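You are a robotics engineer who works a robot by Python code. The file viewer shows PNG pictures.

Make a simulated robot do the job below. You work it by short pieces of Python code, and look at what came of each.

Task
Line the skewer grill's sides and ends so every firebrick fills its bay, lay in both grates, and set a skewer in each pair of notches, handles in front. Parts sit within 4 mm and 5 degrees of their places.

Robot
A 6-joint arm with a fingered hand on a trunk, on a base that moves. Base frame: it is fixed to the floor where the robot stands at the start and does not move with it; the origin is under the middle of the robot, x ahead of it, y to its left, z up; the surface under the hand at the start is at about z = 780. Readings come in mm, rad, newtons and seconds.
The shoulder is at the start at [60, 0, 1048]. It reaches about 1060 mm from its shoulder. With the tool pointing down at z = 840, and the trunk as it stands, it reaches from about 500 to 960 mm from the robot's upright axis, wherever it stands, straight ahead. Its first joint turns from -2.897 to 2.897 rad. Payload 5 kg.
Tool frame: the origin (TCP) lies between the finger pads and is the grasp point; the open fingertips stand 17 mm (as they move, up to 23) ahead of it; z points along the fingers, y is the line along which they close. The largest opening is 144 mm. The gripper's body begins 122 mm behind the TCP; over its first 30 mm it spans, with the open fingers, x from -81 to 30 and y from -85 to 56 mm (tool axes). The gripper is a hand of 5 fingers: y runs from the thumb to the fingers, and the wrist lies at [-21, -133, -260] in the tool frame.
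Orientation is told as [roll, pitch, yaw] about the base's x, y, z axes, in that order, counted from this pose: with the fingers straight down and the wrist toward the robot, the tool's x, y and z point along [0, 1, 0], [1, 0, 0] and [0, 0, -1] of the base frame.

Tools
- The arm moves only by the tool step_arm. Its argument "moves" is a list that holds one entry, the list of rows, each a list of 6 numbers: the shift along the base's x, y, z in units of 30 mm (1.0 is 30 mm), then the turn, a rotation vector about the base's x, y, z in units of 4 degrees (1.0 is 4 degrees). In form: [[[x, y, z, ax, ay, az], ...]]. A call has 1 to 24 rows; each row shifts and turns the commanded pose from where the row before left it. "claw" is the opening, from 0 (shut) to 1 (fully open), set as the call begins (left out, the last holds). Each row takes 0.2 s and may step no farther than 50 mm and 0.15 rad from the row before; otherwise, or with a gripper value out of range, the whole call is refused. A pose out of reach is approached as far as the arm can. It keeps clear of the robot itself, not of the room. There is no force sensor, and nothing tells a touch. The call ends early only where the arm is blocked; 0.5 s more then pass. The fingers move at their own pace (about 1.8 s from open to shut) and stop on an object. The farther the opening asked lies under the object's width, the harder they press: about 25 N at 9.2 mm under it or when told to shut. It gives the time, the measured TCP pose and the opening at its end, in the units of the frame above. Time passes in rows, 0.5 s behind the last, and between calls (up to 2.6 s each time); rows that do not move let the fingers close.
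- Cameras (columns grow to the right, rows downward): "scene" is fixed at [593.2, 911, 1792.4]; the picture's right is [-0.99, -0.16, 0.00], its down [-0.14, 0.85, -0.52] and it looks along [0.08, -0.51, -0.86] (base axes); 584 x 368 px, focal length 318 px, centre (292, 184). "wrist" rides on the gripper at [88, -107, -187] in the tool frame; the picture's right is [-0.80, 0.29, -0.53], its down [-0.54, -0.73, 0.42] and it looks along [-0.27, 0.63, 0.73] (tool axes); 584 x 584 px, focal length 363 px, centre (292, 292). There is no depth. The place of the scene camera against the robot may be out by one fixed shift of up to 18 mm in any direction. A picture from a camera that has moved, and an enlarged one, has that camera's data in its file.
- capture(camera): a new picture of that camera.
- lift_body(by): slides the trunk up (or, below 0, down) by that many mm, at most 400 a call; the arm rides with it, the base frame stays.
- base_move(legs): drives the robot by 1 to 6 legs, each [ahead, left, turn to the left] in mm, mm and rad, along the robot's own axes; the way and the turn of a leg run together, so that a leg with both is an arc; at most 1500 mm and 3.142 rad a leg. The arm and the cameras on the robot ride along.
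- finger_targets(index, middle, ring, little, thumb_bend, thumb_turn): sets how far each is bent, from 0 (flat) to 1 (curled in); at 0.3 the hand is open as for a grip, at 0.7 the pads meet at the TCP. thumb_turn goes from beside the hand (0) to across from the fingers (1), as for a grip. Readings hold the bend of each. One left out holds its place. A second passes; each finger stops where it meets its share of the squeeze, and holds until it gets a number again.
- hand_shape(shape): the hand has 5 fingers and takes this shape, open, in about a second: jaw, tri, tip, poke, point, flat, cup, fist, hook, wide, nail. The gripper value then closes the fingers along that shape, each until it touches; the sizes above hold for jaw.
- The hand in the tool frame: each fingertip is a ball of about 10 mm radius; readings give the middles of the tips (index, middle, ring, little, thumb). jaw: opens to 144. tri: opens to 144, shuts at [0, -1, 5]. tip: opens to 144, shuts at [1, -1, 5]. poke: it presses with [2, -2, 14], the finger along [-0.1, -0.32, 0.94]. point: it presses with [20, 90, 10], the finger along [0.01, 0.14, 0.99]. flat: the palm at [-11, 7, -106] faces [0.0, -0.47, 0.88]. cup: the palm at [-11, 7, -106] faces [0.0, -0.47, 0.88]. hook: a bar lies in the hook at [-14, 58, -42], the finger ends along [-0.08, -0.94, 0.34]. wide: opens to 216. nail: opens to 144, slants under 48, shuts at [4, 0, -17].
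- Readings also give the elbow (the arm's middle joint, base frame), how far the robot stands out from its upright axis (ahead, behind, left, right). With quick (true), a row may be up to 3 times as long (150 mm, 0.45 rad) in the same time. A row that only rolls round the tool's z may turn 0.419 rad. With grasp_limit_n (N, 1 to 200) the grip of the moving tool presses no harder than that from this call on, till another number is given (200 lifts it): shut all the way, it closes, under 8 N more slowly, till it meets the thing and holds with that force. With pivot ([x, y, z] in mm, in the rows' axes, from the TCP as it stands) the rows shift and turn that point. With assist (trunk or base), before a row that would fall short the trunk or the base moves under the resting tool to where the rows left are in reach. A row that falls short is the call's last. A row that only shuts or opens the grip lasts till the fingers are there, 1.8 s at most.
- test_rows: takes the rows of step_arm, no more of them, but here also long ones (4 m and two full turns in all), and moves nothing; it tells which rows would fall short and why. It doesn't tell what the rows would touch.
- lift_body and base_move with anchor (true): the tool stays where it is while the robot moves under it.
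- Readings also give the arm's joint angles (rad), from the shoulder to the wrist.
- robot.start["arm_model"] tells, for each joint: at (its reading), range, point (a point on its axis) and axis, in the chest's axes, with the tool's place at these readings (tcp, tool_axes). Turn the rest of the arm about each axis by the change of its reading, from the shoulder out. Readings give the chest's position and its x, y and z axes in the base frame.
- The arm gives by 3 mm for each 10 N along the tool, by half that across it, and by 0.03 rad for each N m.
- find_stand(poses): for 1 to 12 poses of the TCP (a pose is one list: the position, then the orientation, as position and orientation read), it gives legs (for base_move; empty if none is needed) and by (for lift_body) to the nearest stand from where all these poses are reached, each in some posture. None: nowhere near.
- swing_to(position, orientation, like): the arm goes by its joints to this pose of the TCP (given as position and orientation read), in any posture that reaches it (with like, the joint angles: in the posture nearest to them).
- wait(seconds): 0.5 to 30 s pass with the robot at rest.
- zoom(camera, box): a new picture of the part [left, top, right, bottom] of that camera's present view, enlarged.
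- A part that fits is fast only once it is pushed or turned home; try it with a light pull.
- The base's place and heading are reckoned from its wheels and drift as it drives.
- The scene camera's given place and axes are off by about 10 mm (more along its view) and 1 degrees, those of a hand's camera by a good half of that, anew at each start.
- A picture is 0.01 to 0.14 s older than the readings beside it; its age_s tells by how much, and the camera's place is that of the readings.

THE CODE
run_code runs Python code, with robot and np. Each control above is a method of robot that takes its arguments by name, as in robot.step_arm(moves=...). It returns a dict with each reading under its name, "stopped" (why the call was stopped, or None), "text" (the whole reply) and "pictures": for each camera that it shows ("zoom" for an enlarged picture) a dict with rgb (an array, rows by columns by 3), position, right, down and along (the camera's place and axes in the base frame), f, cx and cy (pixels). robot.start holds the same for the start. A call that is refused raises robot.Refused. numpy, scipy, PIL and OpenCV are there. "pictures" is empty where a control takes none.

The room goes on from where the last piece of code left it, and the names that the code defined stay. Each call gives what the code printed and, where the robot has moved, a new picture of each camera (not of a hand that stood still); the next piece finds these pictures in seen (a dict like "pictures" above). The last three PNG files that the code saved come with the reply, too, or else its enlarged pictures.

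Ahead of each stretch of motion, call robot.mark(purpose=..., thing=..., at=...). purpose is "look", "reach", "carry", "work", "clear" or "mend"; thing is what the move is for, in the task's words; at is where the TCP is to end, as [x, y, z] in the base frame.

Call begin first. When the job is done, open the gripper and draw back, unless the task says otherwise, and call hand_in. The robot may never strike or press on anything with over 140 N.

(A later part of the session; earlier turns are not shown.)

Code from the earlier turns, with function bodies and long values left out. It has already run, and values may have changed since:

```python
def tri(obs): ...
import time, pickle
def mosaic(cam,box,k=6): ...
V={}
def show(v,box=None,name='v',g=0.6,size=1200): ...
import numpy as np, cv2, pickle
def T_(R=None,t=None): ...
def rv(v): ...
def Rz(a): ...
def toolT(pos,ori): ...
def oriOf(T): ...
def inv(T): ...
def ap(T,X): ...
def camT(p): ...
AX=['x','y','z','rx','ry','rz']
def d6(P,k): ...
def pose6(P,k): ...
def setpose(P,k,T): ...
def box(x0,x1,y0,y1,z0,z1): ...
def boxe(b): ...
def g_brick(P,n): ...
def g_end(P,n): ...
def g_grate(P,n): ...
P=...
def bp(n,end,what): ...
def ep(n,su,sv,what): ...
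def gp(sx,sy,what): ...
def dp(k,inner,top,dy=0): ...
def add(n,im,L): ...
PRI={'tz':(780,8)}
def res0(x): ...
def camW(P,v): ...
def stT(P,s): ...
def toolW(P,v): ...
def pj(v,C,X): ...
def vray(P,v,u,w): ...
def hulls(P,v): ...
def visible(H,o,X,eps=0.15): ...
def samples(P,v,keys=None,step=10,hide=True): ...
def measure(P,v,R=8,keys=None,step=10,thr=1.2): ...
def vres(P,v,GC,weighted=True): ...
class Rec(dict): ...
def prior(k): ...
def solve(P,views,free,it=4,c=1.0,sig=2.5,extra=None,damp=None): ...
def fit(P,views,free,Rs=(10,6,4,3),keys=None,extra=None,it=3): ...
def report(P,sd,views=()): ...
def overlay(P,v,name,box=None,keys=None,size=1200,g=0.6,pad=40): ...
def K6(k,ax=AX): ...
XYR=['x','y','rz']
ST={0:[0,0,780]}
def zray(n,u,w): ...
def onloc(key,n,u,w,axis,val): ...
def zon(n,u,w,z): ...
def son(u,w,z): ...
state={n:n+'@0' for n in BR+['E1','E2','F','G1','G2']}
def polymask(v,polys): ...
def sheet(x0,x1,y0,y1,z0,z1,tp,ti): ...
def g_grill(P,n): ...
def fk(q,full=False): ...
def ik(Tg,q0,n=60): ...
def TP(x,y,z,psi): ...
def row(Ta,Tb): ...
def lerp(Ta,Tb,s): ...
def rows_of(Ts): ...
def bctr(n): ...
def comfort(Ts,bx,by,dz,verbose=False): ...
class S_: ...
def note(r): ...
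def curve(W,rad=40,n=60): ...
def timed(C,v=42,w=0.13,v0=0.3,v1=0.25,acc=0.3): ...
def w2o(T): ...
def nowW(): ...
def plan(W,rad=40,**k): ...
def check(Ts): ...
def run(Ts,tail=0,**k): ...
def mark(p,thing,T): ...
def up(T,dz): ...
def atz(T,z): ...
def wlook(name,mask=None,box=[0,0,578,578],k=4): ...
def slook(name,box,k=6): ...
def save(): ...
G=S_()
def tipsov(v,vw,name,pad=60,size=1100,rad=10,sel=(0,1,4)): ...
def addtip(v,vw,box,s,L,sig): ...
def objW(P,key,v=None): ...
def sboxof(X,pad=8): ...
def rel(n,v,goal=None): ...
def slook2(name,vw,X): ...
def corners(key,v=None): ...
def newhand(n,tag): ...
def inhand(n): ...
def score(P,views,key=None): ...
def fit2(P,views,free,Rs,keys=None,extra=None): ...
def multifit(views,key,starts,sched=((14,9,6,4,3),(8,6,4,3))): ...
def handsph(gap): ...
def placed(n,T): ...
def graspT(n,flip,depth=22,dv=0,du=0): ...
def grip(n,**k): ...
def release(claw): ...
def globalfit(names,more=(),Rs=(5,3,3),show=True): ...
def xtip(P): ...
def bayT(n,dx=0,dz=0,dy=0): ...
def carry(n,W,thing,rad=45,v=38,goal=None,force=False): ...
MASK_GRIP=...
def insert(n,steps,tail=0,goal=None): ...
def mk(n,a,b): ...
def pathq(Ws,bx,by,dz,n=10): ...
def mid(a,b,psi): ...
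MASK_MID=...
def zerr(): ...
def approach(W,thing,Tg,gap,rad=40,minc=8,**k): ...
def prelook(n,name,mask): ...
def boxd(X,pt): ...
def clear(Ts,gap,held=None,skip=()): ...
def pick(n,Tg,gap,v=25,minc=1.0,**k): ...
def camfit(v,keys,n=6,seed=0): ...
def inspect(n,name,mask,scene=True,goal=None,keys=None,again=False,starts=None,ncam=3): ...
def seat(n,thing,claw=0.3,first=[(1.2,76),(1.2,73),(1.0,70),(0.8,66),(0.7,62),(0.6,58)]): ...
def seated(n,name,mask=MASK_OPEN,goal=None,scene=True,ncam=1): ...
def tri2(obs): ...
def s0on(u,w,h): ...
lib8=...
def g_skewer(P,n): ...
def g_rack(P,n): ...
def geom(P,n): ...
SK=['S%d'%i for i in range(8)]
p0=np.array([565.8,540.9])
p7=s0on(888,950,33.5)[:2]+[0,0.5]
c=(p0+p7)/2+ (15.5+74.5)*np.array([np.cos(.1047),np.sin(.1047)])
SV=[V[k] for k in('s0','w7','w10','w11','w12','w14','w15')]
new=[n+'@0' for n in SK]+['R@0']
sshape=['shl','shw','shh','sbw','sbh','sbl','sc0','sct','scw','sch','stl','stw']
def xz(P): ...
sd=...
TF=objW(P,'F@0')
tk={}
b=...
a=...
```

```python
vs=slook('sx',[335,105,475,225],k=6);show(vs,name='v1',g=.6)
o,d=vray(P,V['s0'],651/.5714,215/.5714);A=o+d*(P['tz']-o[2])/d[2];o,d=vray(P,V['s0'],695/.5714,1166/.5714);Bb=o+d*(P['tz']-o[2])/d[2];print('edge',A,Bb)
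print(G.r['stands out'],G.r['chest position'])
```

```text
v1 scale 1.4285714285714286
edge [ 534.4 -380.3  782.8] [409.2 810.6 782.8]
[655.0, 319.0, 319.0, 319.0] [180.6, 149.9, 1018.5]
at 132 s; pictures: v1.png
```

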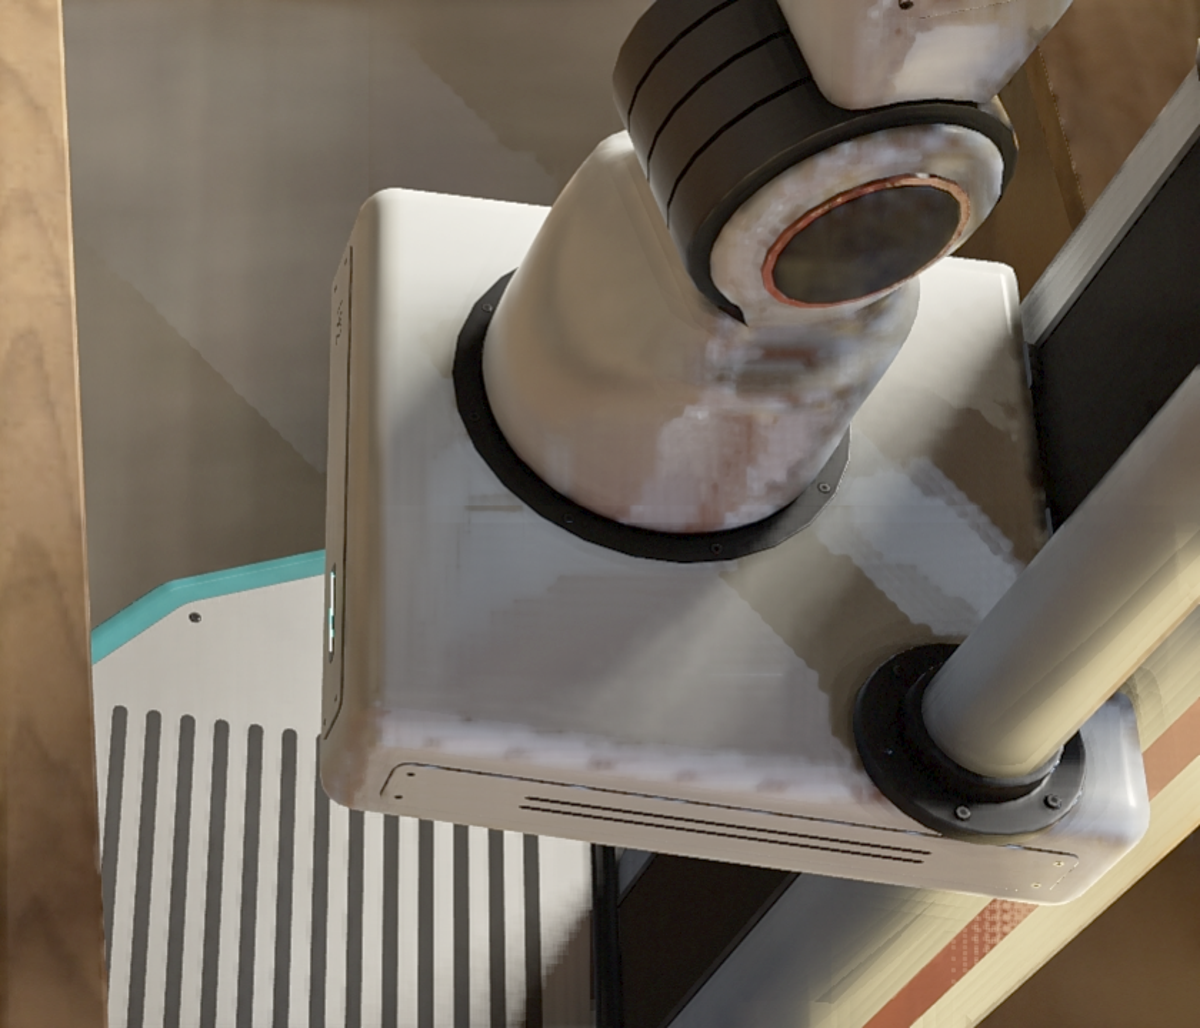

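```python
def onh(v,u,w,z):
    o,d=vray(P,v,u,w);return o+d*(z-o[2])/d[2]
for u,w,z in[(368,195,840),(368,750,840),(322,790,760),(330,280,760),(655,405,847)]: print(onh(vs,u/1.42857,w/1.42857,z))
```

```text
[361.5  50.2 840. ]
[357.5 343.2 840. ]
[357.9 318.4 760. ]
[360.3  34.8 760. ]
[238.4 155.3 847. ]
at 132 s; pictures: none, as the robot has not moved
```

```python
G.Tw=G.Tl
run(plan([atz(G.Tl,985)],v=35))
Tg=graspT('B7',True);print(Tg[:3,3],np.degrees(oriOf(Tg)));mark('reach','firebrick (160 mm)',Tg)
r=note(robot.base_move(legs=[[40,150,0]]));print(r['robot x, y, heading'])
G.st=2;ST[2]=[220,300,780];G.Tw=None
for a in AX: PRI['st2.'+a]=(0,{'x':10,'y':10,'z':0.5,'rx':0.001,'ry':0.001,'rz':0.02}[a]);P['st2.'+a]=P['st1.'+a]
Tpre=up(Tg,58);clear([Tpre,Tg],38)
def relocate(v,st,R=4):
    best=None
    for dx in(-R,0,R):
        for dy in(-R,0,R):
            Q=dict(P);Q[st+'.x']+=dx;Q[st+'.y']+=dy
            fit2(Q,[v],K6(st,XYR),(24,14,8,5,3));s=score(Q,[v]);print(round(s),end=' ')
            if best is None or s>best[0]: best=(s,Q)
    P.update(best[1]);sd=fit2(P,[v],K6(st)+K6('v'+v['name']),(5,3,3));report(P,sd,[v]);G.Tw=toolW(P,v)
if not r['stopped'] and approach([atz(Tpre,972),Tpre],'firebrick (160 mm)',Tg,38,rad=30):
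    v=wlook('w26',MASK_MID);relocate(v,'st2');overlay(P,v,'v1',g=.55)
```

```text
t=133.7 pos [748.1, 298.4, 984.8] ori [-0.46, 0.11, 6.88] gap 38.3 q [-0.29, -0.1, 2.08, -0.36, 0.62, 0.15] chest [180.5, 149.9, 1018.5] 
  reading-goal (world) [ 0.7 -0.2 -0.6] rot deg [-0.13, -0.13, -0.09]
[922.9 481.7 879.4] [ 0.   0.  96.5]
t=135.4 pos [787.1, 449.0, 984.1] ori [-0.46, 0.23, 6.76] gap 38.3 q [-0.29, -0.1, 2.08, -0.36, 0.62, 0.15] chest [219.2, 301.7, 1019.3] 
[218.1, 297.3, -0.004]
clearance hand {'B7': 9.1, 'E2': 9.8} table 82 
clearance hand {} table 140 
rows 15 ikerr 0.0 qmin [-0.29, -0.1, 1.0, -0.37, 0.59, -2.25] qmax [-0.07, 0.77, 2.08, 0.38, 1.73, 0.16] max dq 0.3
every row is in reach
t=138.9 pos [924.9, 483.2, 936.5] ori [0.17, 0.23, 96.54] gap 38.3 q [-0.08, 0.76, 1.02, 0.13, 1.71, -2.25] chest [221.0, 301.6, 1018.8] 
  reading-goal (world) [ 1.1  0.2 -1.3] rot deg [-0.25, 0.17, 0.0]
553 1743 1772 1029 1789 1793 672 1630 1565 st2.x=-0.81(0.63)  st2.y=-1.09(1.48)  st2.z=0.01(0.43)  st2.rx=-0.01(0.05)  st2.ry=0.02(0.04)  st2.rz=0.09(0.11)  vw26.x=0.00(0.50)  vw26.y=-0.00(0.50)  vw26.z=-0.01(0.43)  vw26.rx=0.04(0.05)  vw26.ry=0.07(0.04)  vw26.rz=-0.00(0.11)
  w26 B5@g n41 med1.35; B7@0 n498 med0.74; E2@0 n67 med0.62; F@0 n119 med1.01; G2@0 n149 med0.56; S0@0 n205 med0.47; S1@0 n271 med0.35; S2@0 n295 med0.62; S3@0 n331 med0.67; S4@0 n355 med0.81; S5@0 n352 med0.85; S6@0 n323 med0.79; S7@0 n300 med0.80; R@0 n166 med0.57
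v1 box [0, 0, 2312, 2312] scale 0.519
at 139 s; pictures: scene, wrist, v1.png
```

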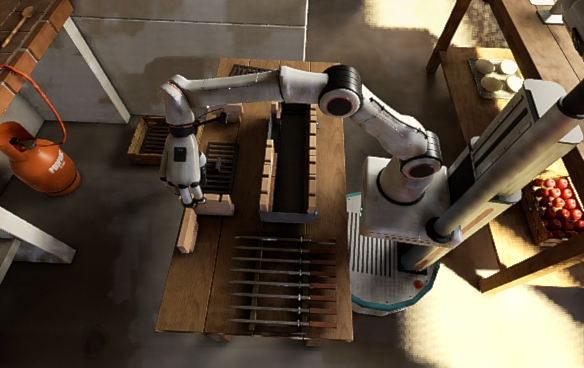

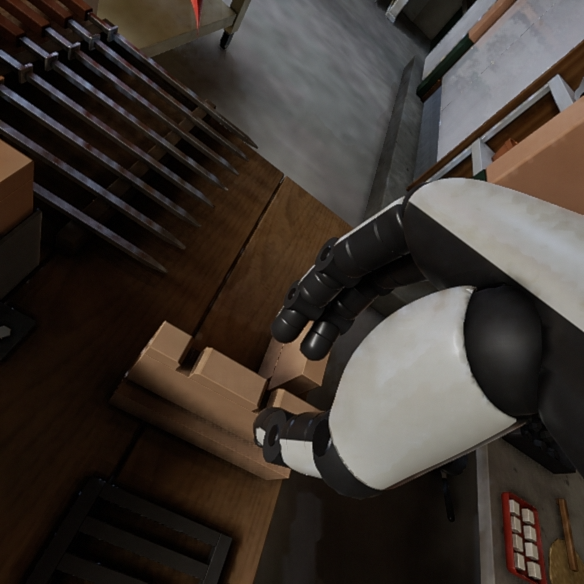

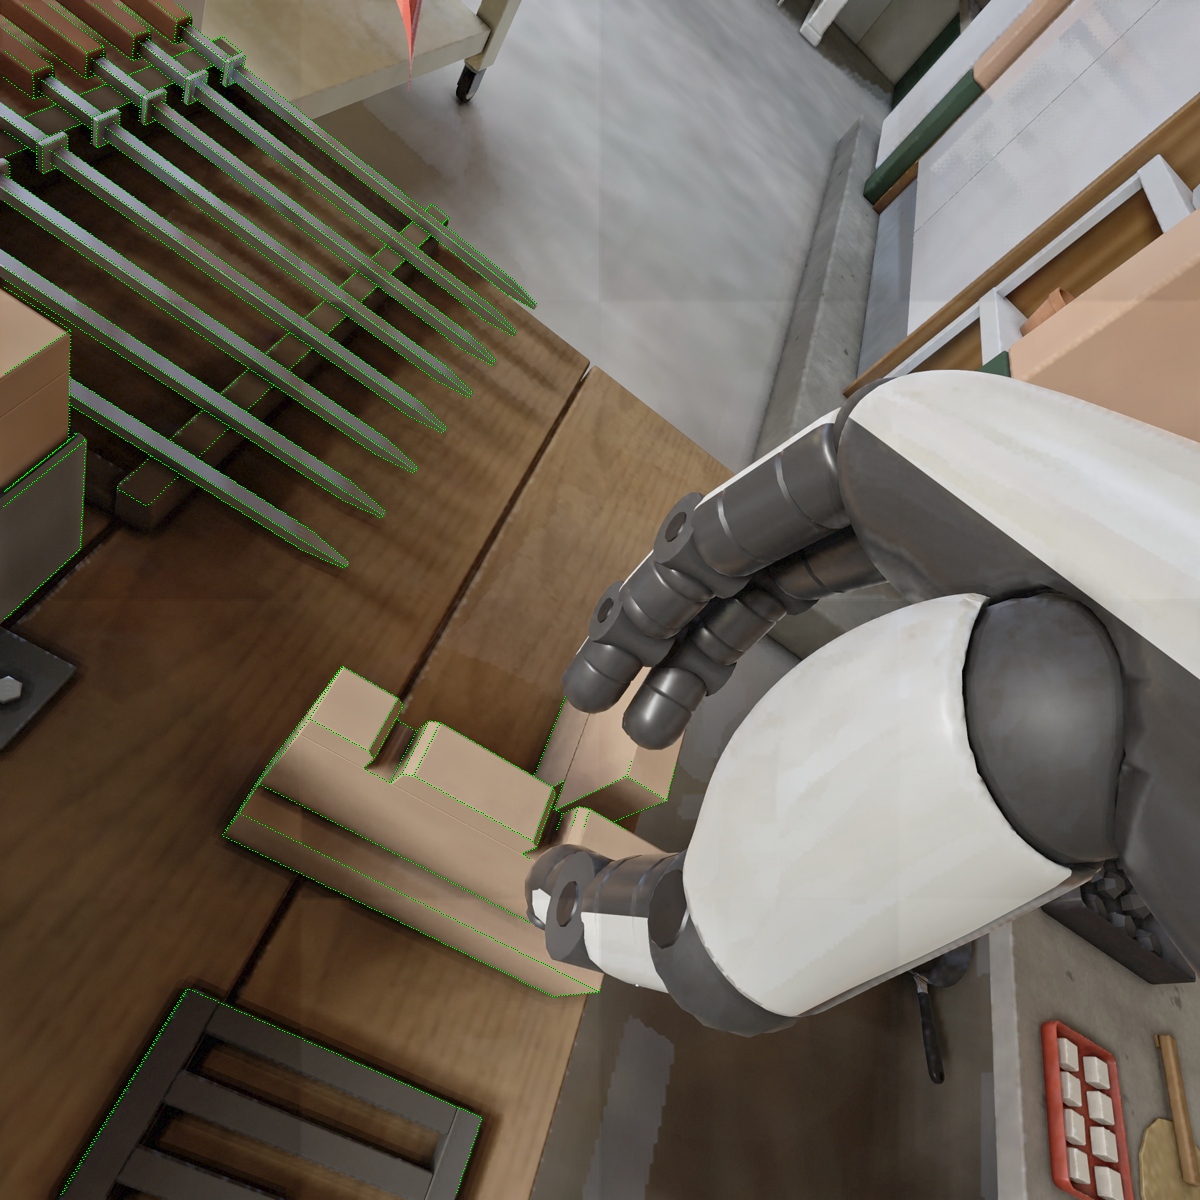

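```python
Tg=graspT('B7',True);print(Tg[:3,3],G.Tw[:3,3])
pick('B7',Tg,38)
Th=bayT('B7',2.5,121)@inv(inhand('B7'))
Bq=atz(Th,1047)
if carry('B7',[atz(Tg,960),TP(890,420,1047,80),Bq,Th],'firebrick (160 mm)',rad=[45,50,8],v=36):
    inspect('B7','w27',MASK_GRIP)
    overlay(P,V['w27'],'v1',g=.5,box=[0,600,2312,2312])
```

```text
[922.9 481.7 879.4] [922.2 481.  937.8]
clearance hand {'B7': 9.1, 'E2': 9.8} table 82 
t=140.3 pos [925.0, 485.9, 879.3] ori [-0.17, -0.17, 96.49] gap 38.3 q [-0.08, 0.8, 1.1, 0.2, 1.58, -2.28] chest [221.1, 301.6, 1018.8] 
  reading-goal (world) [ 1.   4.3 -0.3] rot deg [0.18, -0.14, 0.07]
[[13.0, 30.0, 6.2], [-12.0, 31.4, 6.3], [-34.8, -9.5, -78.2], [-51.6, -12.3, -88.3], [-0.8, -31.9, 5.2]]
t=142.4 pos [925.3, 485.5, 878.9] ori [-0.29, -0.17, 96.37] gap 13.6 q [-0.08, 0.8, 1.1, 0.21, 1.58, -2.28] chest [221.3, 301.6, 1018.8] 
[[13.3, 16.3, 5.7], [-12.8, 16.0, 5.2], [-34.8, -9.0, -89.8], [-52.1, -9.0, -97.8], [0.2, -19.1, 4.6]] [0.66, 0.67, 1.0, 1.0, 0.65, 1.0]
clearance hand {} table 113 load {'B1': 7.8, 'B2': 8.0, 'B5': 23.0}
rows 18 ikerr 0.0 qmin [-0.07, -0.16, 1.04, 0.13, 0.9, -2.28] qmax [0.46, 0.8, 2.02, 0.3, 1.72, -1.06] max dq 0.11
every row is in reach
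t=147.4 pos [759.7, 164.8, 1031.6] ori [-0.52, -0.23, 6.13] gap 12.7 q [0.45, -0.16, 2.02, 0.25, 0.89, -1.06] chest [220.5, 300.9, 1017.2] 
  reading-goal (world) [ 1.6  1.5 -1.9] rot deg [-0.5, -0.27, 0.25]
[[11.7, 15.7, 6.1], [-13.3, 15.6, 5.4], [-36.3, -6.4, -93.8], [-52.2, -8.1, -101.0], [0.2, -19.1, 4.6]]
602 938 938 934 937 <- cam scores
474 474 474 474 473 472 473 473 <- scores
vw27.x=-1.35(0.07)  vw27.y=1.19(0.07)  vw27.z=0.09(0.07)  vw27.rx=-0.04(0.02)  vw27.ry=0.02(0.01)  vw27.rz=-0.05(0.01)  B7@h27.x=8.88(0.07)  B7@h27.y=0.34(0.08)  B7@h27.z=-96.85(0.24)  B7@h27.rx=-0.45(0.05)  B7@h27.ry=-0.27(0.06)  B7@h27.rz=-180.05(0.04)
  w27 B1@g n148 med1.02; B2@g n320 med0.37; B3@g n81 med1.28; B7@h27 n500 med0.22; E2@0 n93 med1.06; F@0 n1299 med0.98; G1@0 n167 med0.44; G2@0 n263 med0.33
  s27 B1@g n35 med0.63; B2@g n12 med0.67; B3@g n99 med0.42; B6@g n120 med0.43; B7@h27 n175 med0.43; F@0 n396 med0.58; G1@0 n27 med1.15
B7 off its place (grill axes): mm [-2.59, 1.04, 120.54] deg [0.17, 0.01, 0.05]
v1 box [0, 600, 2312, 2312] scale 0.519
at 147 s; pictures: scene, wrist, v1.png
```

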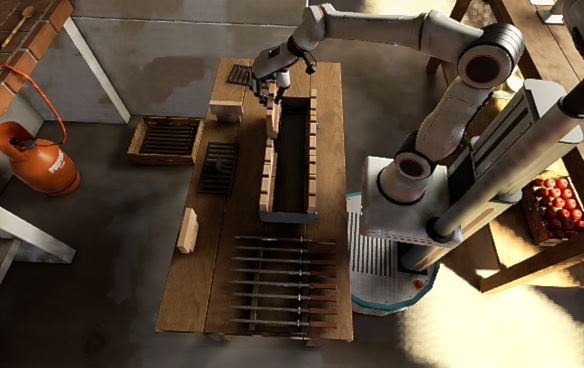

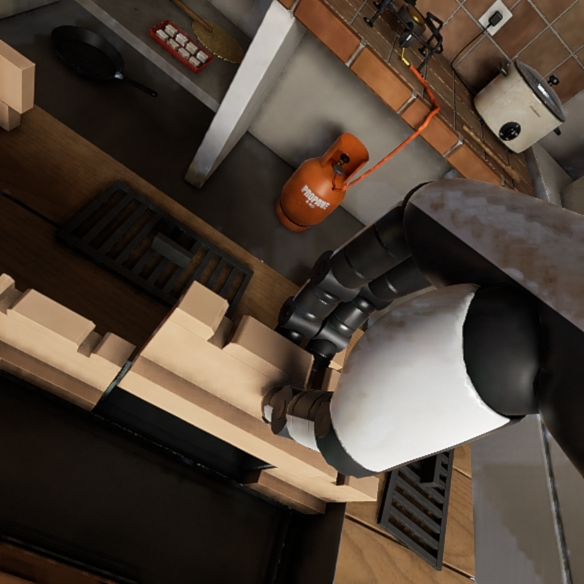

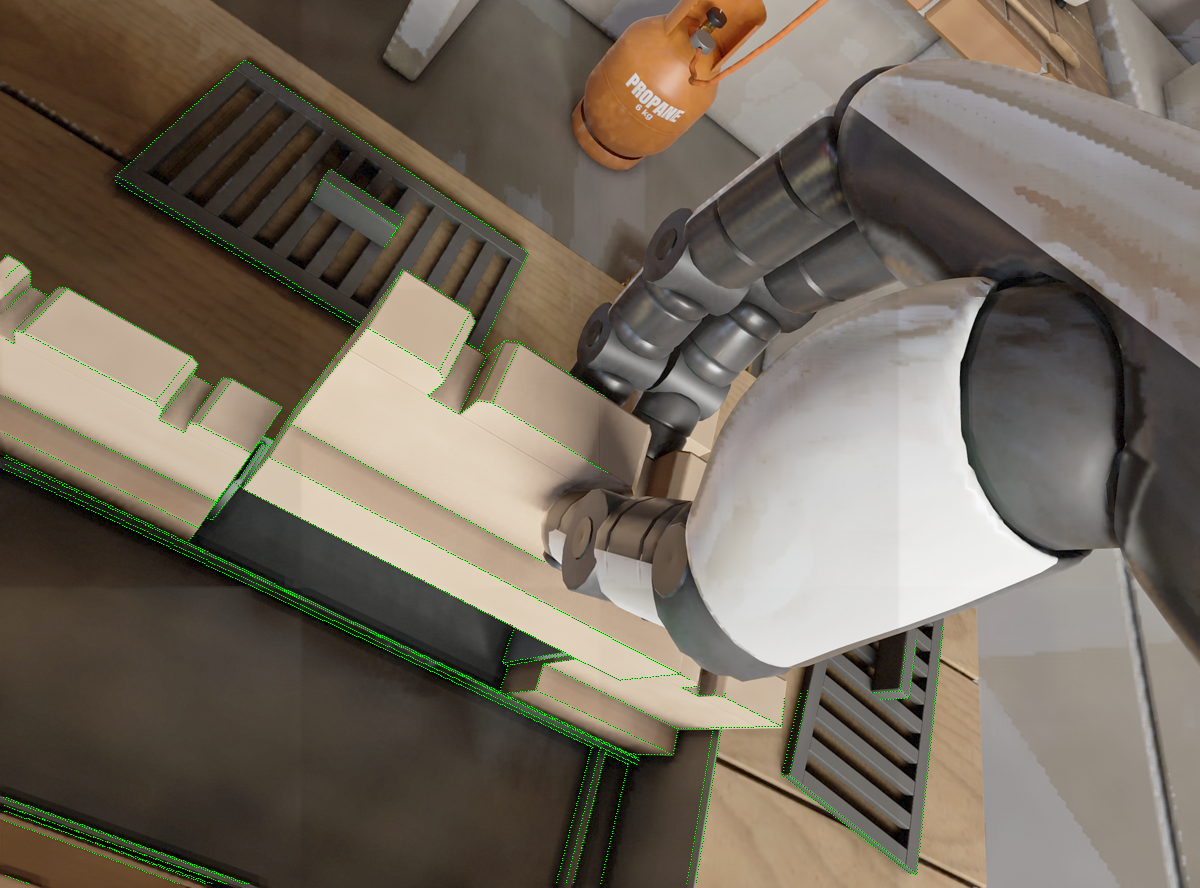

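```python
if seat('B7','firebrick (160 mm)',0.28,first=[(2.5,117),(2.2,111),(2,102),(1.8,92),(1.5,83),(1.3,77),(1.2,73),(1.0,70),(0.8,66),(0.7,62),(0.6,58)]):
    d,w=seated('B7','w28',MASK_MID)
    ALL2=['s0','w0','w1','w3','w6','w7','w9','w10','w11','w12','w13','w14','w15','w16','w17','w18','w19','w21','w22','w23','w24','w25','w26','w27','w28','s22','s25','s28','s15']
    t0=time.time()
    sd=globalfit(ALL2,['gW','gL','gzf','gzr','H','H2','eL','el','eH','eh','eT','rW','rL','rH','rhl','rht','rhh','ew','cw'],Rs=(6,4,3),show=False);print(time.time()-t0)
    save()
```

```text
t=150.0 pos [761.3, 164.8, 969.7] ori [-0.52, -0.23, 6.13] gap 13.2 q [0.45, -0.1, 2.12, 0.39, 0.72, -1.13] chest [220.6, 300.9, 1017.2] 
  reading-goal (world) [ 1.1  1.2 -0.9] rot deg [-0.08, 0.04, 0.19]
t=151.9 pos [763.7, 164.9, 912.3] ori [-0.52, -0.23, 6.13] gap 13.5 q [0.45, -0.03, 2.2, 0.57, 0.58, -1.27] chest [220.6, 300.9, 1017.2] 
  reading-goal (world) [ 2.9  1.3 -0.3] rot deg [-0.08, 0.04, 0.19]
t=153.6 pos [761.8, 164.2, 912.2] ori [-0.52, -0.23, 6.13] gap 40.4 q [0.45, -0.03, 2.2, 0.57, 0.58, -1.27] chest [220.3, 300.9, 1017.2] 
840 835 843 <- cam scores
306 300 <- scores
vw28.x=-0.53(0.03)  vw28.y=-0.00(0.03)  vw28.z=0.75(0.04)  vw28.rx=-0.07(0.02)  vw28.ry=-0.03(0.01)  vw28.rz=0.02(0.01)  B7@g.x=83.31(0.12)  B7@g.y=-82.52(0.11)  B7@g.z=33.93(0.17)  B7@g.rx=0.02(0.06)  B7@g.ry=-0.39(0.07)  B7@g.rz=180.26(0.08)
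  w28 B1@g n156 med0.93; B2@g n439 med0.48; B7@g n423 med0.38; E2@0 n44 med1.32; F@0 n1111 med0.78; G1@0 n192 med0.54; G2@0 n374 med1.01
  s28 B1@g n47 med0.76; B2@g n85 med0.40; B3@g n168 med0.43; B4@g n28 med0.54; B6@g n96 med0.60; B7@g n139 med0.45; F@0 n462 med0.68
B7 off its place (grill axes): mm [-0.83, -0.38, 0.98] deg [-0.02, 0.39, 0.26]
sc.x=6.00(0.85)  sc.y=3.97(0.56)  sc.z=-4.37(0.57)  sc.rx=-0.57(0.02)  sc.ry=1.03(0.03)  sc.rz=0.00(0.03)  he.x=-2.40(0.30)  he.y=-0.33(0.28)  he.z=8.80(0.42)  he.rx=0.15(0.03)  he.ry=0.44(0.03)  he.rz=0.44(0.03)  tz=782.42(0.56)  gW=169.87(0.03)  gL=505.22(0.07)  gzf=32.84(0.04)  gzr=102.99(0.04)  H=113.64(0.04)  H2=38.89(0.04)  eL=125.87(0.07)  el=94.90(0.11)  eH=99.60(0.05)  eh=40.95(0.10)  eT=19.81(0.04)  rW=123.16(0.07)  rL=228.41(0.08)  rH=6.58(0.06)  rhl=53.15(0.16)  rht=9.39(0.12)  rhh=32.67(0.08)  ew=21.55(0.02)  cw=33.56(0.02)  B1@g.x=84.00(0.06)  B1@g.y=-208.82(0.09)  B1@g.z=34.11(0.05)  B1@g.rx=-0.04(0.05)  B1@g.ry=-0.13(0.04)  B1@g.rz=180.51(0.04)  B2@g.x=83.32(0.07)  B2@g.y=52.37(0.12)  B2@g.z=33.88(0.12)  B2@g.rx=0.09(0.06)  B2@g.ry=0.08(0.05)  B2@g.rz=179.87(0.06)  B3@g.x=-84.07(0.06)  B3@g.y=-28.99(0.13)  B3@g.z=33.95(0.13)  B3@g.rx=0.03(0.07)  B3@g.ry=-0.24(0.05)  B3@g.rz=-0.49(0.04)  B4@g.x=-84.49(0.06)  B4@g.y=96.68(0.14)  B4@g.z=34.11(0.10)  B4@g.rx=-0.10(0.09)  B4@g.ry=-0.16(0.05)  B4@g.rz=0.44(0.07)  B5@g.x=84.69(0.06)  B5@g.y=179.63(0.22)  B5@g.z=34.33(0.13)  B5@g.rx=0.38(0.12)  B5@g.ry=0.37(0.04)  B5@g.rz=179.67(0.06)  B6@g.x=-83.89(0.06)  B6@g.y=-186.23(0.12)  B6@g.z=33.92(0.07)  B6@g.rx=0.18(0.05)  B6@g.ry=-0.17(0.04)  B6@g.rz=-0.60(0.04)  B7@g.x=83.32(0.12)  B7@g.y=-82.52(0.12)  B7@g.z=33.89(0.18)  B7@g.rx=0.02(0.06)  B7@g.ry=-0.36(0.07)  B7@g.rz=180.26(0.08)  B8@g.x=-85.02(0.06)  B8@g.y=194.28(0.14)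  B8@g.z=34.06(0.07)  B8@g.rx=0.06(0.06)  B8@g.ry=-0.01(0.04)  B8@g.rz=0.00(0.03)  F@0.x=677.76(0.28)  F@0.y=236.91(0.24)  F@0.rz=5.96(0.04)  st1.x=-0.95(0.28)  st1.y=-0.61(0.42)  st1.z=-0.08(0.28)  st1.rx=0.00(0.02)  st1.ry=0.01(0.02)  st1.rz=0.01(0.04)  st2.x=-0.43(0.41)  st2.y=-2.06(0.74)  st2.z=-0.06(0.38)  st2.rx=-0.00(0.04)  st2.ry=0.01(0.03)  st2.rz=0.12(0.06)
229.77570009231567
at 154 s; pictures: scene, wrist, 694_zoom.png, 695_zoom.png, 696_zoom.png
```

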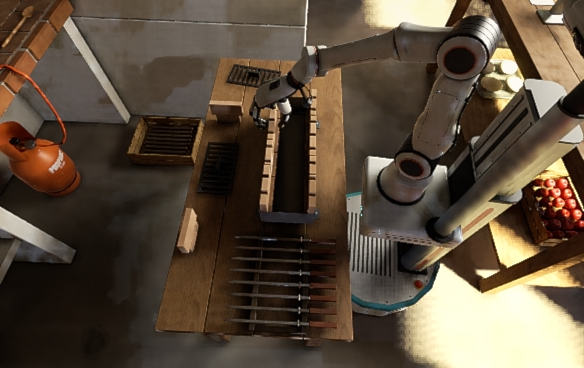

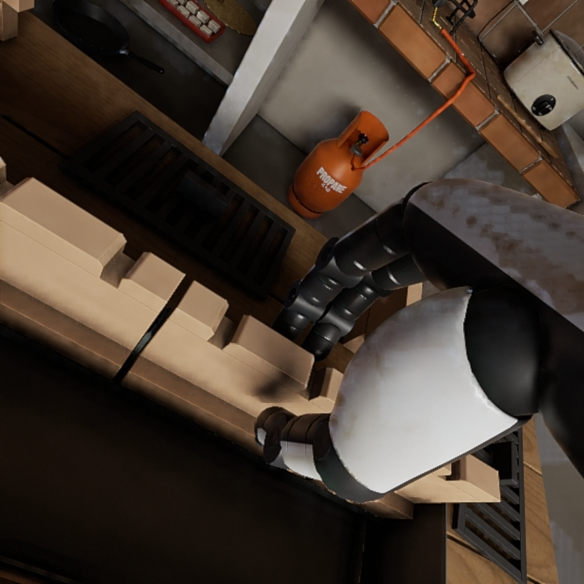

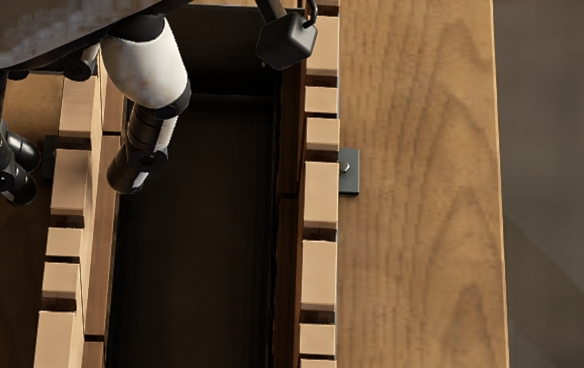

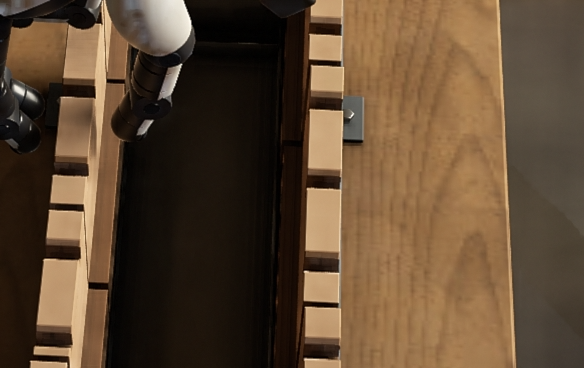

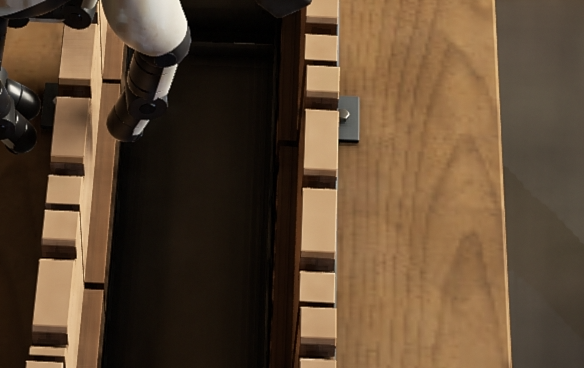

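```python
def innerx(n,y):
    T=pose6(P,state[n]);v=ap(inv(T),[T[0,3],y,T[2,3]])[1];return ap(T,[P['T'],v,100])[0]
print('right',innerx('B1',-242),innerx('B6',-242),'left',innerx('B5',242),innerx('B8',242))
def endT(s,yaw):
    xs=(innerx('B1',-242)+innerx('B6',-242))/2 if s<0 else (innerx('B5',242)+innerx('B8',242))/2
    def f(dx=0,dz=0):
        x=xs*np.clip((dz-15)/40,0,1)
        return objW(P,'F@0')@T_(Rz(np.radians(yaw)),[x,s*(P['gL']/2-P['ew']/2-dx),P['gzf']+dz])
    return f
G.Tw=G.Tl
Tg=graspT('E1',True,depth=14);Tpre=up(Tg,50);print(np.degrees(oriOf(Tg)))
if approach([atz(G.Tl,980),atz(Tpre,972),Tpre],'end firebrick',Tg,40,rad=[25,30]):
    v=prelook('E1','w29',MASK_MID);overlay(P,v,'v1',g=.55)
```

```text
right 64.62858097346461 -64.87840547849217 left 64.4939107484752 -65.13709719912941
[  0.   0. -84.]
clearance hand {} table 126 
rows 17 ikerr 0.0 qmin [0.17, -0.1, 1.14, -1.08, 0.57, -1.26] qmax [0.45, 0.69, 2.21, 0.56, 1.44, 1.14] max dq 0.31
every row is in reach
t=157.5 pos [967.5, 59.0, 922.9] ori [0.11, -0.11, -83.71] gap 40.4 q [0.17, 0.69, 1.17, -1.07, 1.38, 1.14] chest [220.7, 300.3, 1018.2] 
  reading-goal (world) [ 2.6 -0.4 -0.3] rot deg [-0.1, -0.12, 0.4]
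462 461 <- cam scores
vw29.x=-1.00(0.09)  vw29.y=0.44(0.06)  vw29.z=-0.19(0.10)  vw29.rx=-0.07(0.02)  vw29.ry=-0.09(0.03)  vw29.rz=0.09(0.02)
  w29 E1@0 n198 med0.23
  object shift [0.01, 0.01, -0.02]
v1 box [0, 0, 2312, 2312] scale 0.519
at 158 s; pictures: scene, wrist, v1.png
```

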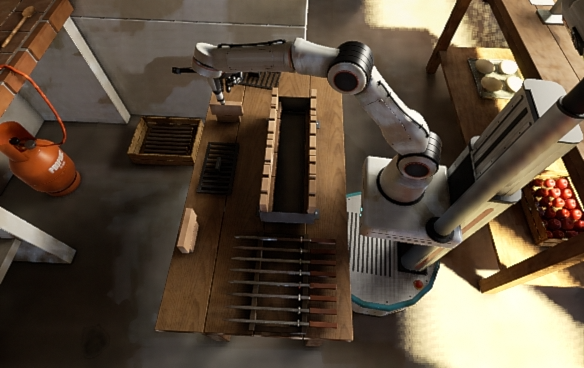

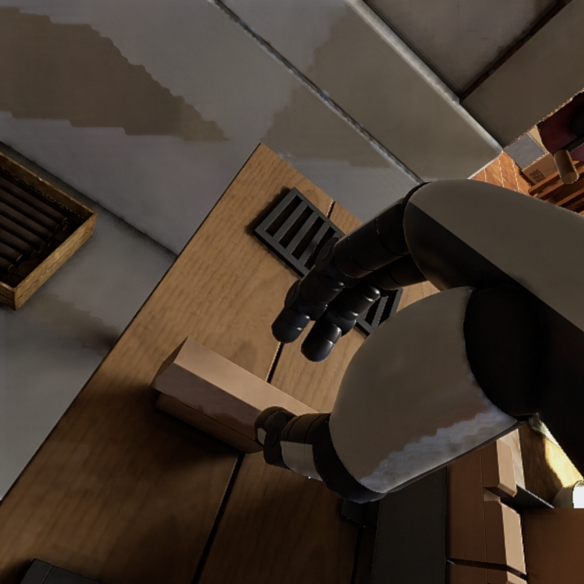

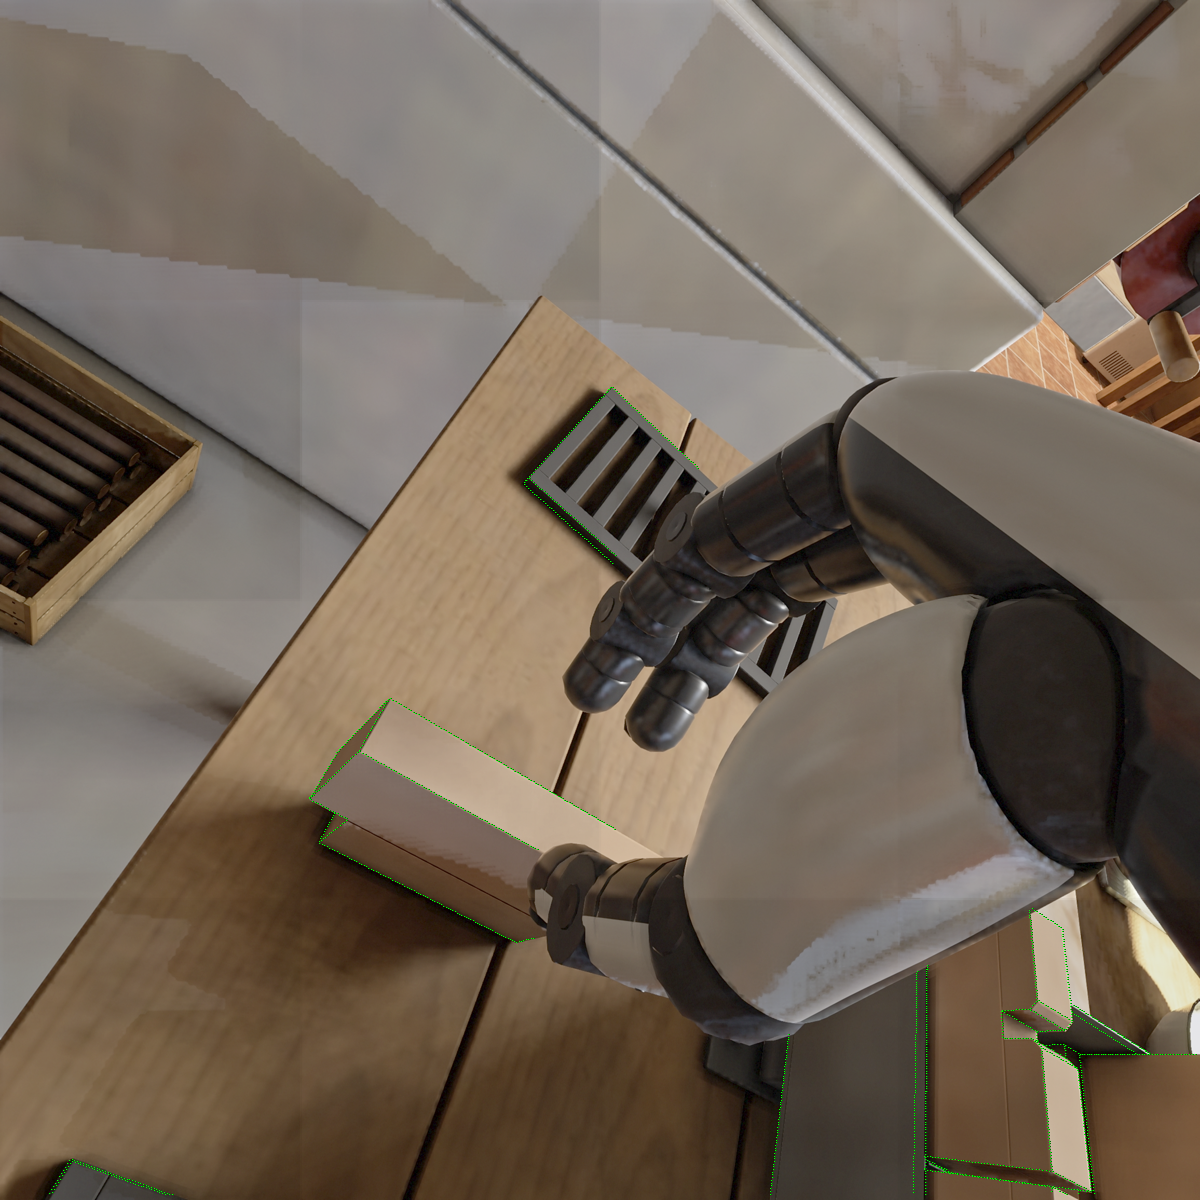

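```python
Tg=graspT('E1',True,depth=14);print(Tg[:3,3],G.Tw[:3,3])
pick('E1',Tg,40)
fE=endT(-1,90)
Th=fE(3,81)@inv(inhand('E1'));print(Th[:3,3],np.degrees(oriOf(Th)))
if carry('E1',[atz(Tg,1040),atz(Th,1040),Th],'end firebrick',rad=[60,18],v=36,goal=fE()):
    inspect('E1','w30',MASK_GRIP,goal=fE())
    overlay(P,V['w30'],'v1',g=.5,box=[0,600,2312,2312]);overlay(P,V['s30'],'v2',g=.55)
```

```text
[965.   58.9 873. ] [966.7  58.4 923.2]
clearance hand {'E1': 9.9} table 76 
t=159.0 pos [966.4, 60.2, 873.2] ori [0.0, 0.0, -84.17] gap 40.4 q [0.17, 0.74, 1.23, -1.07, 1.3, 1.25] chest [220.7, 300.3, 1018.2] 
  reading-goal (world) [ 1.4  0.8 -0. ] rot deg [-0.0, 0.01, -0.04]
[[11.4, 30.2, 5.8], [-13.5, 30.3, 5.6], [-34.9, -10.3, -78.8], [-51.1, -11.6, -88.3], [-0.2, -31.7, 3.7]]
t=161.4 pos [965.6, 61.0, 871.8] ori [-0.11, 0.0, -84.28] gap 14.6 q [0.17, 0.73, 1.23, -1.07, 1.3, 1.25] chest [220.9, 300.2, 1018.1] 
[[13.4, 15.9, 5.3], [-12.4, 15.7, 5.2], [-35.5, -6.9, -92.7], [-51.5, -8.2, -100.2], [0.2, -19.0, 4.3]] [0.67, 0.67, 1.0, 1.0, 0.65, 1.0]
[702.9  -1.1 986.9] [  0.   0. -84.]
clearance hand {} table 106 load {'B1': 7.2, 'B6': 7.5, 'F': 11.5}
rows 16 ikerr 0.0 qmin [0.17, -0.05, 1.05, -1.1, 1.1, 0.94] qmax [0.41, 0.73, 2.0, -0.99, 1.58, 1.25] max dq 0.14
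every row is in reach
t=166.0 pos [702.1, 1.0, 986.6] ori [0.0, 0.0, -84.17] gap 14.6 q [0.41, -0.02, 2.0, -1.0, 1.11, 1.12] chest [219.8, 300.9, 1018.0] 
  reading-goal (world) [-0.6  1.  -0.4] rot deg [-0.0, 0.01, -0.01]
[[11.9, 16.9, 4.5], [-12.4, 15.7, 5.2], [-34.9, -5.5, -92.8], [-51.5, -8.2, -100.2], [0.2, -19.0, 4.3]]
839 842 841 842 750 <- cam scores
213 216 214 216 215 213 217 214 <- scores
vw30.x=0.08(0.05)  vw30.y=0.62(0.04)  vw30.z=-1.02(0.08)  vw30.rx=0.03(0.02)  vw30.ry=-0.17(0.02)  vw30.rz=0.10(0.02)  E1@h30.x=-0.53(0.17)  E1@h30.y=-1.40(0.13)  E1@h30.z=-91.37(0.47)  E1@h30.rx=0.11(0.09)  E1@h30.ry=-0.52(0.11)  E1@h30.rz=-180.22(0.11)
  w30 B1@g n332 med0.82; B6@g n280 med0.59; B7@g n243 med0.67; E1@h30 n205 med0.13; F@0 n1065 med1.07; G1@0 n388 med1.02
  s30 B1@g n89 med0.53; B3@g n33 med0.37; B6@g n114 med0.32; B7@g n60 med0.41; E1@h30 n79 med0.41; F@0 n211 med0.51; G1@0 n17 med0.16
E1 off its place (grill axes): mm [-0.7, 4.08, 81.53] deg [0.51, 0.24, -0.5]
v1 box [0, 600, 2312, 2312] scale 0.519
v2 box [0, 0, 588, 372] scale 2.041
at 166 s; pictures: scene, wrist, v1.png, v2.png
```

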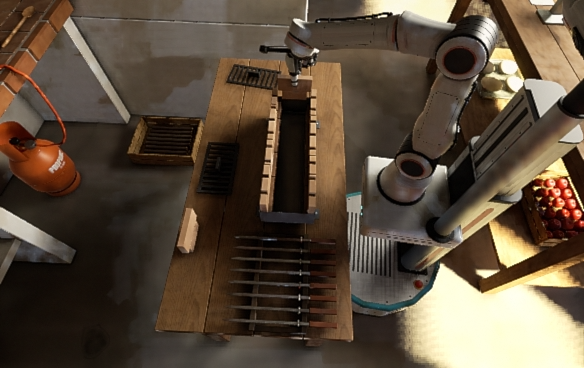

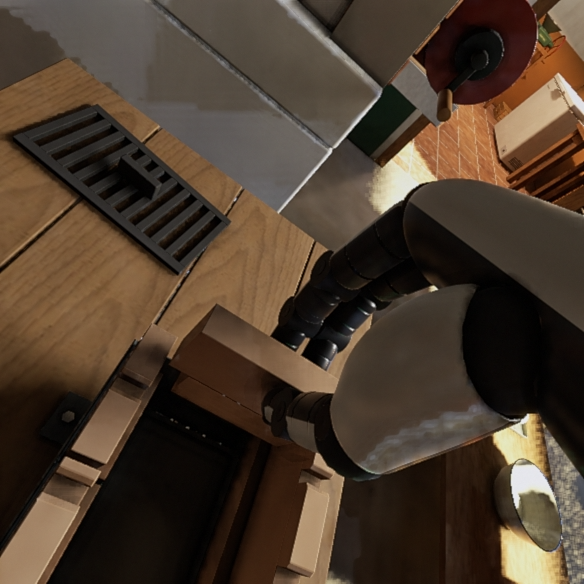

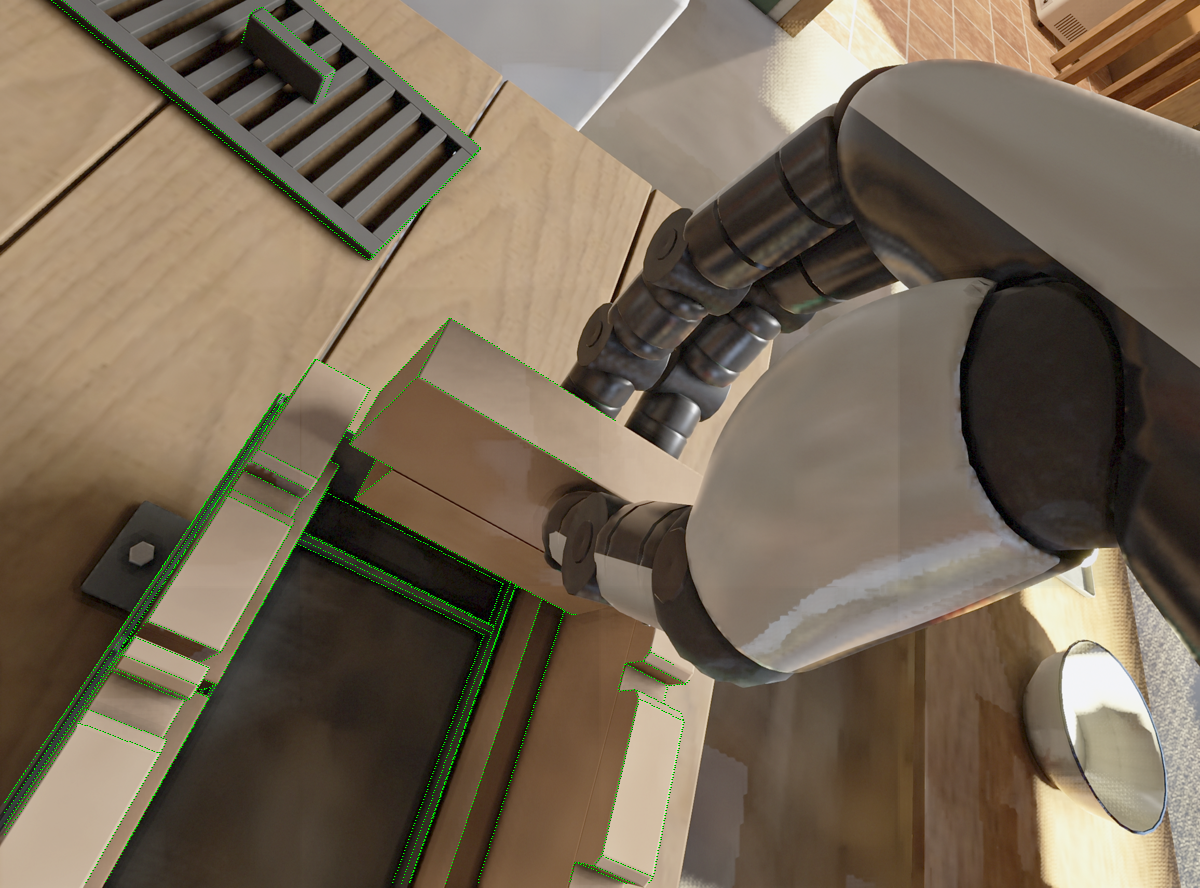

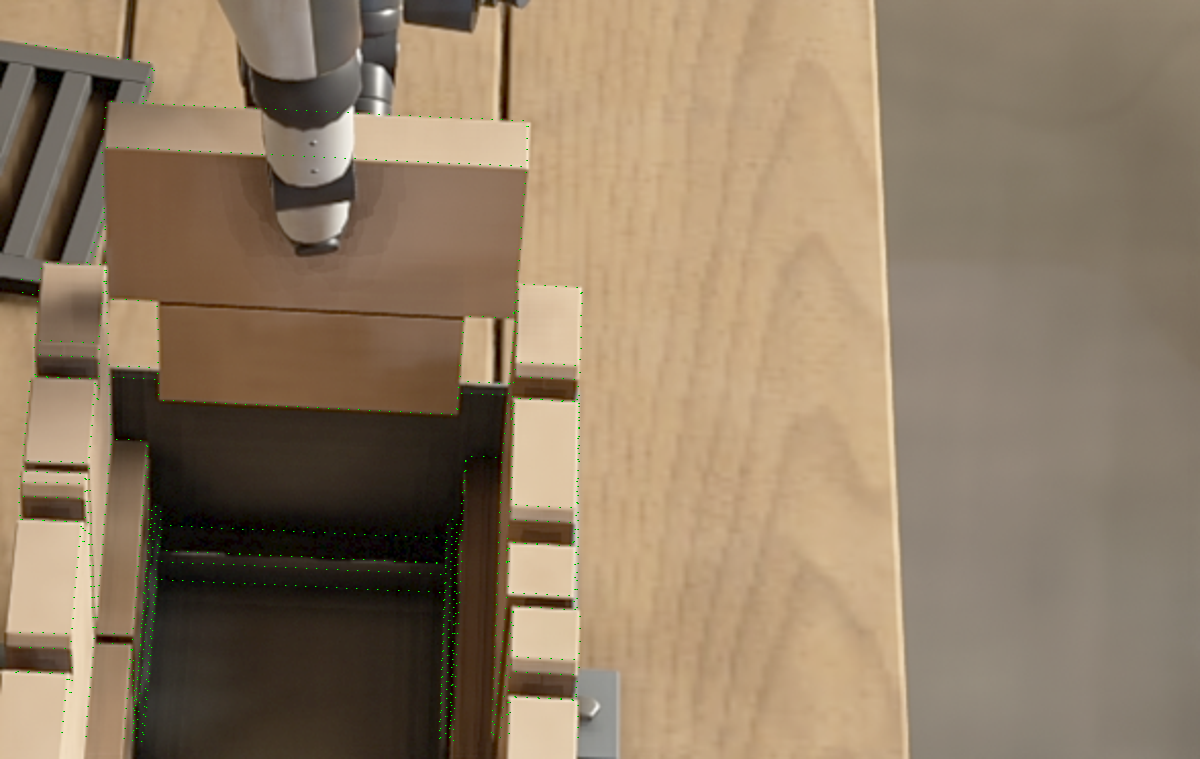

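```python
def seatf(n,thing,f,first,second,claw,zland=1.1,tol=3):
    r=insert(n,first,goal=f)
    if r['stopped'] or zerr()>tol: print('CAUGHT at entry');return False
    r=insert(n,second,goal=f)
    if r['stopped'] or zerr()>3.5: print('CAUGHT low');return False
    placed(n,f(0,zland));G.Tl=G.Tw
    mark('clear',thing,atz(G.Tl,975));release(claw);return True
E1S=[(2.8,78),(2.2,75),(1.8,72),(1.5,69),(1.2,65),(1,60)]
E2S=[(0.7,52),(0.3,42),(0,32),(-.3,23),(-.4,16),(-.3,11),(-.1,6),(0,2),(0,0.2)]
if seatf('E1','end firebrick',fE,E1S,E2S,0.28):
    d,w=seated('E1','w31',MASK_MID,goal=fE())
    if abs(d[2])<2.5:
        G.Tw=G.Tl
        Tg=graspT('E2',False,depth=14);Tpre=up(Tg,50);print(np.degrees(oriOf(Tg)))
        if approach([atz(G.Tl,982),atz(Tpre,978),Tpre],'end firebrick',Tg,40,rad=[25,35]):
            v=prelook('E2','w32',MASK_MID);overlay(P,v,'v1',g=.55)
```

```text
t=167.7 pos [703.3, -1.4, 964.7] ori [0.4, -0.4, -83.71] gap 14.6 q [0.42, -0.0, 2.04, -1.02, 1.04, 1.18] chest [219.7, 300.9, 1018.0] 
  reading-goal (world) [-0.3 -0.2 -2.1] rot deg [0.15, -0.27, 0.23]
t=169.8 pos [705.2, -1.6, 906.5] ori [0.4, -0.4, -83.71] gap 14.6 q [0.42, 0.07, 2.11, -1.08, 0.91, 1.36] chest [219.8, 300.9, 1018.1] 
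  reading-goal (world) [ 1.4  0.5 -0.5] rot deg [0.15, -0.27, 0.23]
t=171.5 pos [705.0, -1.5, 906.2] ori [0.4, -0.4, -83.71] gap 39.8 q [0.42, 0.07, 2.11, -1.08, 0.91, 1.36] chest [219.7, 301.0, 1018.0] 
843 839 840 <- cam scores
124 124 <- scores
vw31.x=0.03(0.02)  vw31.y=0.11(0.03)  vw31.z=-0.28(0.05)  vw31.rx=-0.05(0.02)  vw31.ry=-0.00(0.02)  vw31.rz=0.11(0.02)  E1@g.x=0.18(0.36)  E1@g.y=-241.83(0.45)  E1@g.z=34.52(0.57)  E1@g.rx=-0.22(0.20)  E1@g.ry=0.35(0.21)  E1@g.rz=90.33(0.17)
  w31 B1@g n422 med0.48; B6@g n157 med0.64; B7@g n313 med0.40; E1@g n109 med0.24; F@0 n774 med0.90; G1@0 n432 med0.95
  s31 B1@g n84 med0.64; B2@g n3 med0.55; B3@g n92 med0.34; B6@g n120 med0.32; B7@g n98 med0.38; E1@g n63 med0.60; F@0 n287 med0.67; G1@0 n7 med1.11
E1 off its place (grill axes): mm [0.18, 0.01, 1.68] deg [-0.35, -0.22, 0.33]
[0. 0. 6.]
clearance hand {} table 126 
rows 21 ikerr 0.0 qmin [-0.43, -0.06, 1.42, -1.08, 0.67, 0.34] qmax [0.41, 0.52, 2.1, -0.52, 1.07, 1.36] max dq 0.12
every row is in reach
t=176.9 pos [957.5, 586.9, 923.4] ori [0.23, 0.17, 6.19] gap 39.8 q [-0.43, 0.51, 1.46, -0.52, 0.67, 0.38] chest [221.2, 301.9, 1017.1] 
  reading-goal (world) [0.6 1.2 0.2] rot deg [0.21, 0.21, 0.26]
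201 208 <- cam scores
vw32.x=-0.18(0.09)  vw32.y=0.40(0.20)  vw32.z=-0.67(0.31)  vw32.rx=0.01(0.06)  vw32.ry=-0.02(0.05)  vw32.rz=-0.01(0.03)
  w32 E2@0 n204 med0.34
  object shift [-0.02, -0.03, -0.08]
v1 box [0, 0, 2312, 2312] scale 0.519
at 177 s; pictures: scene, wrist, v1.png
```

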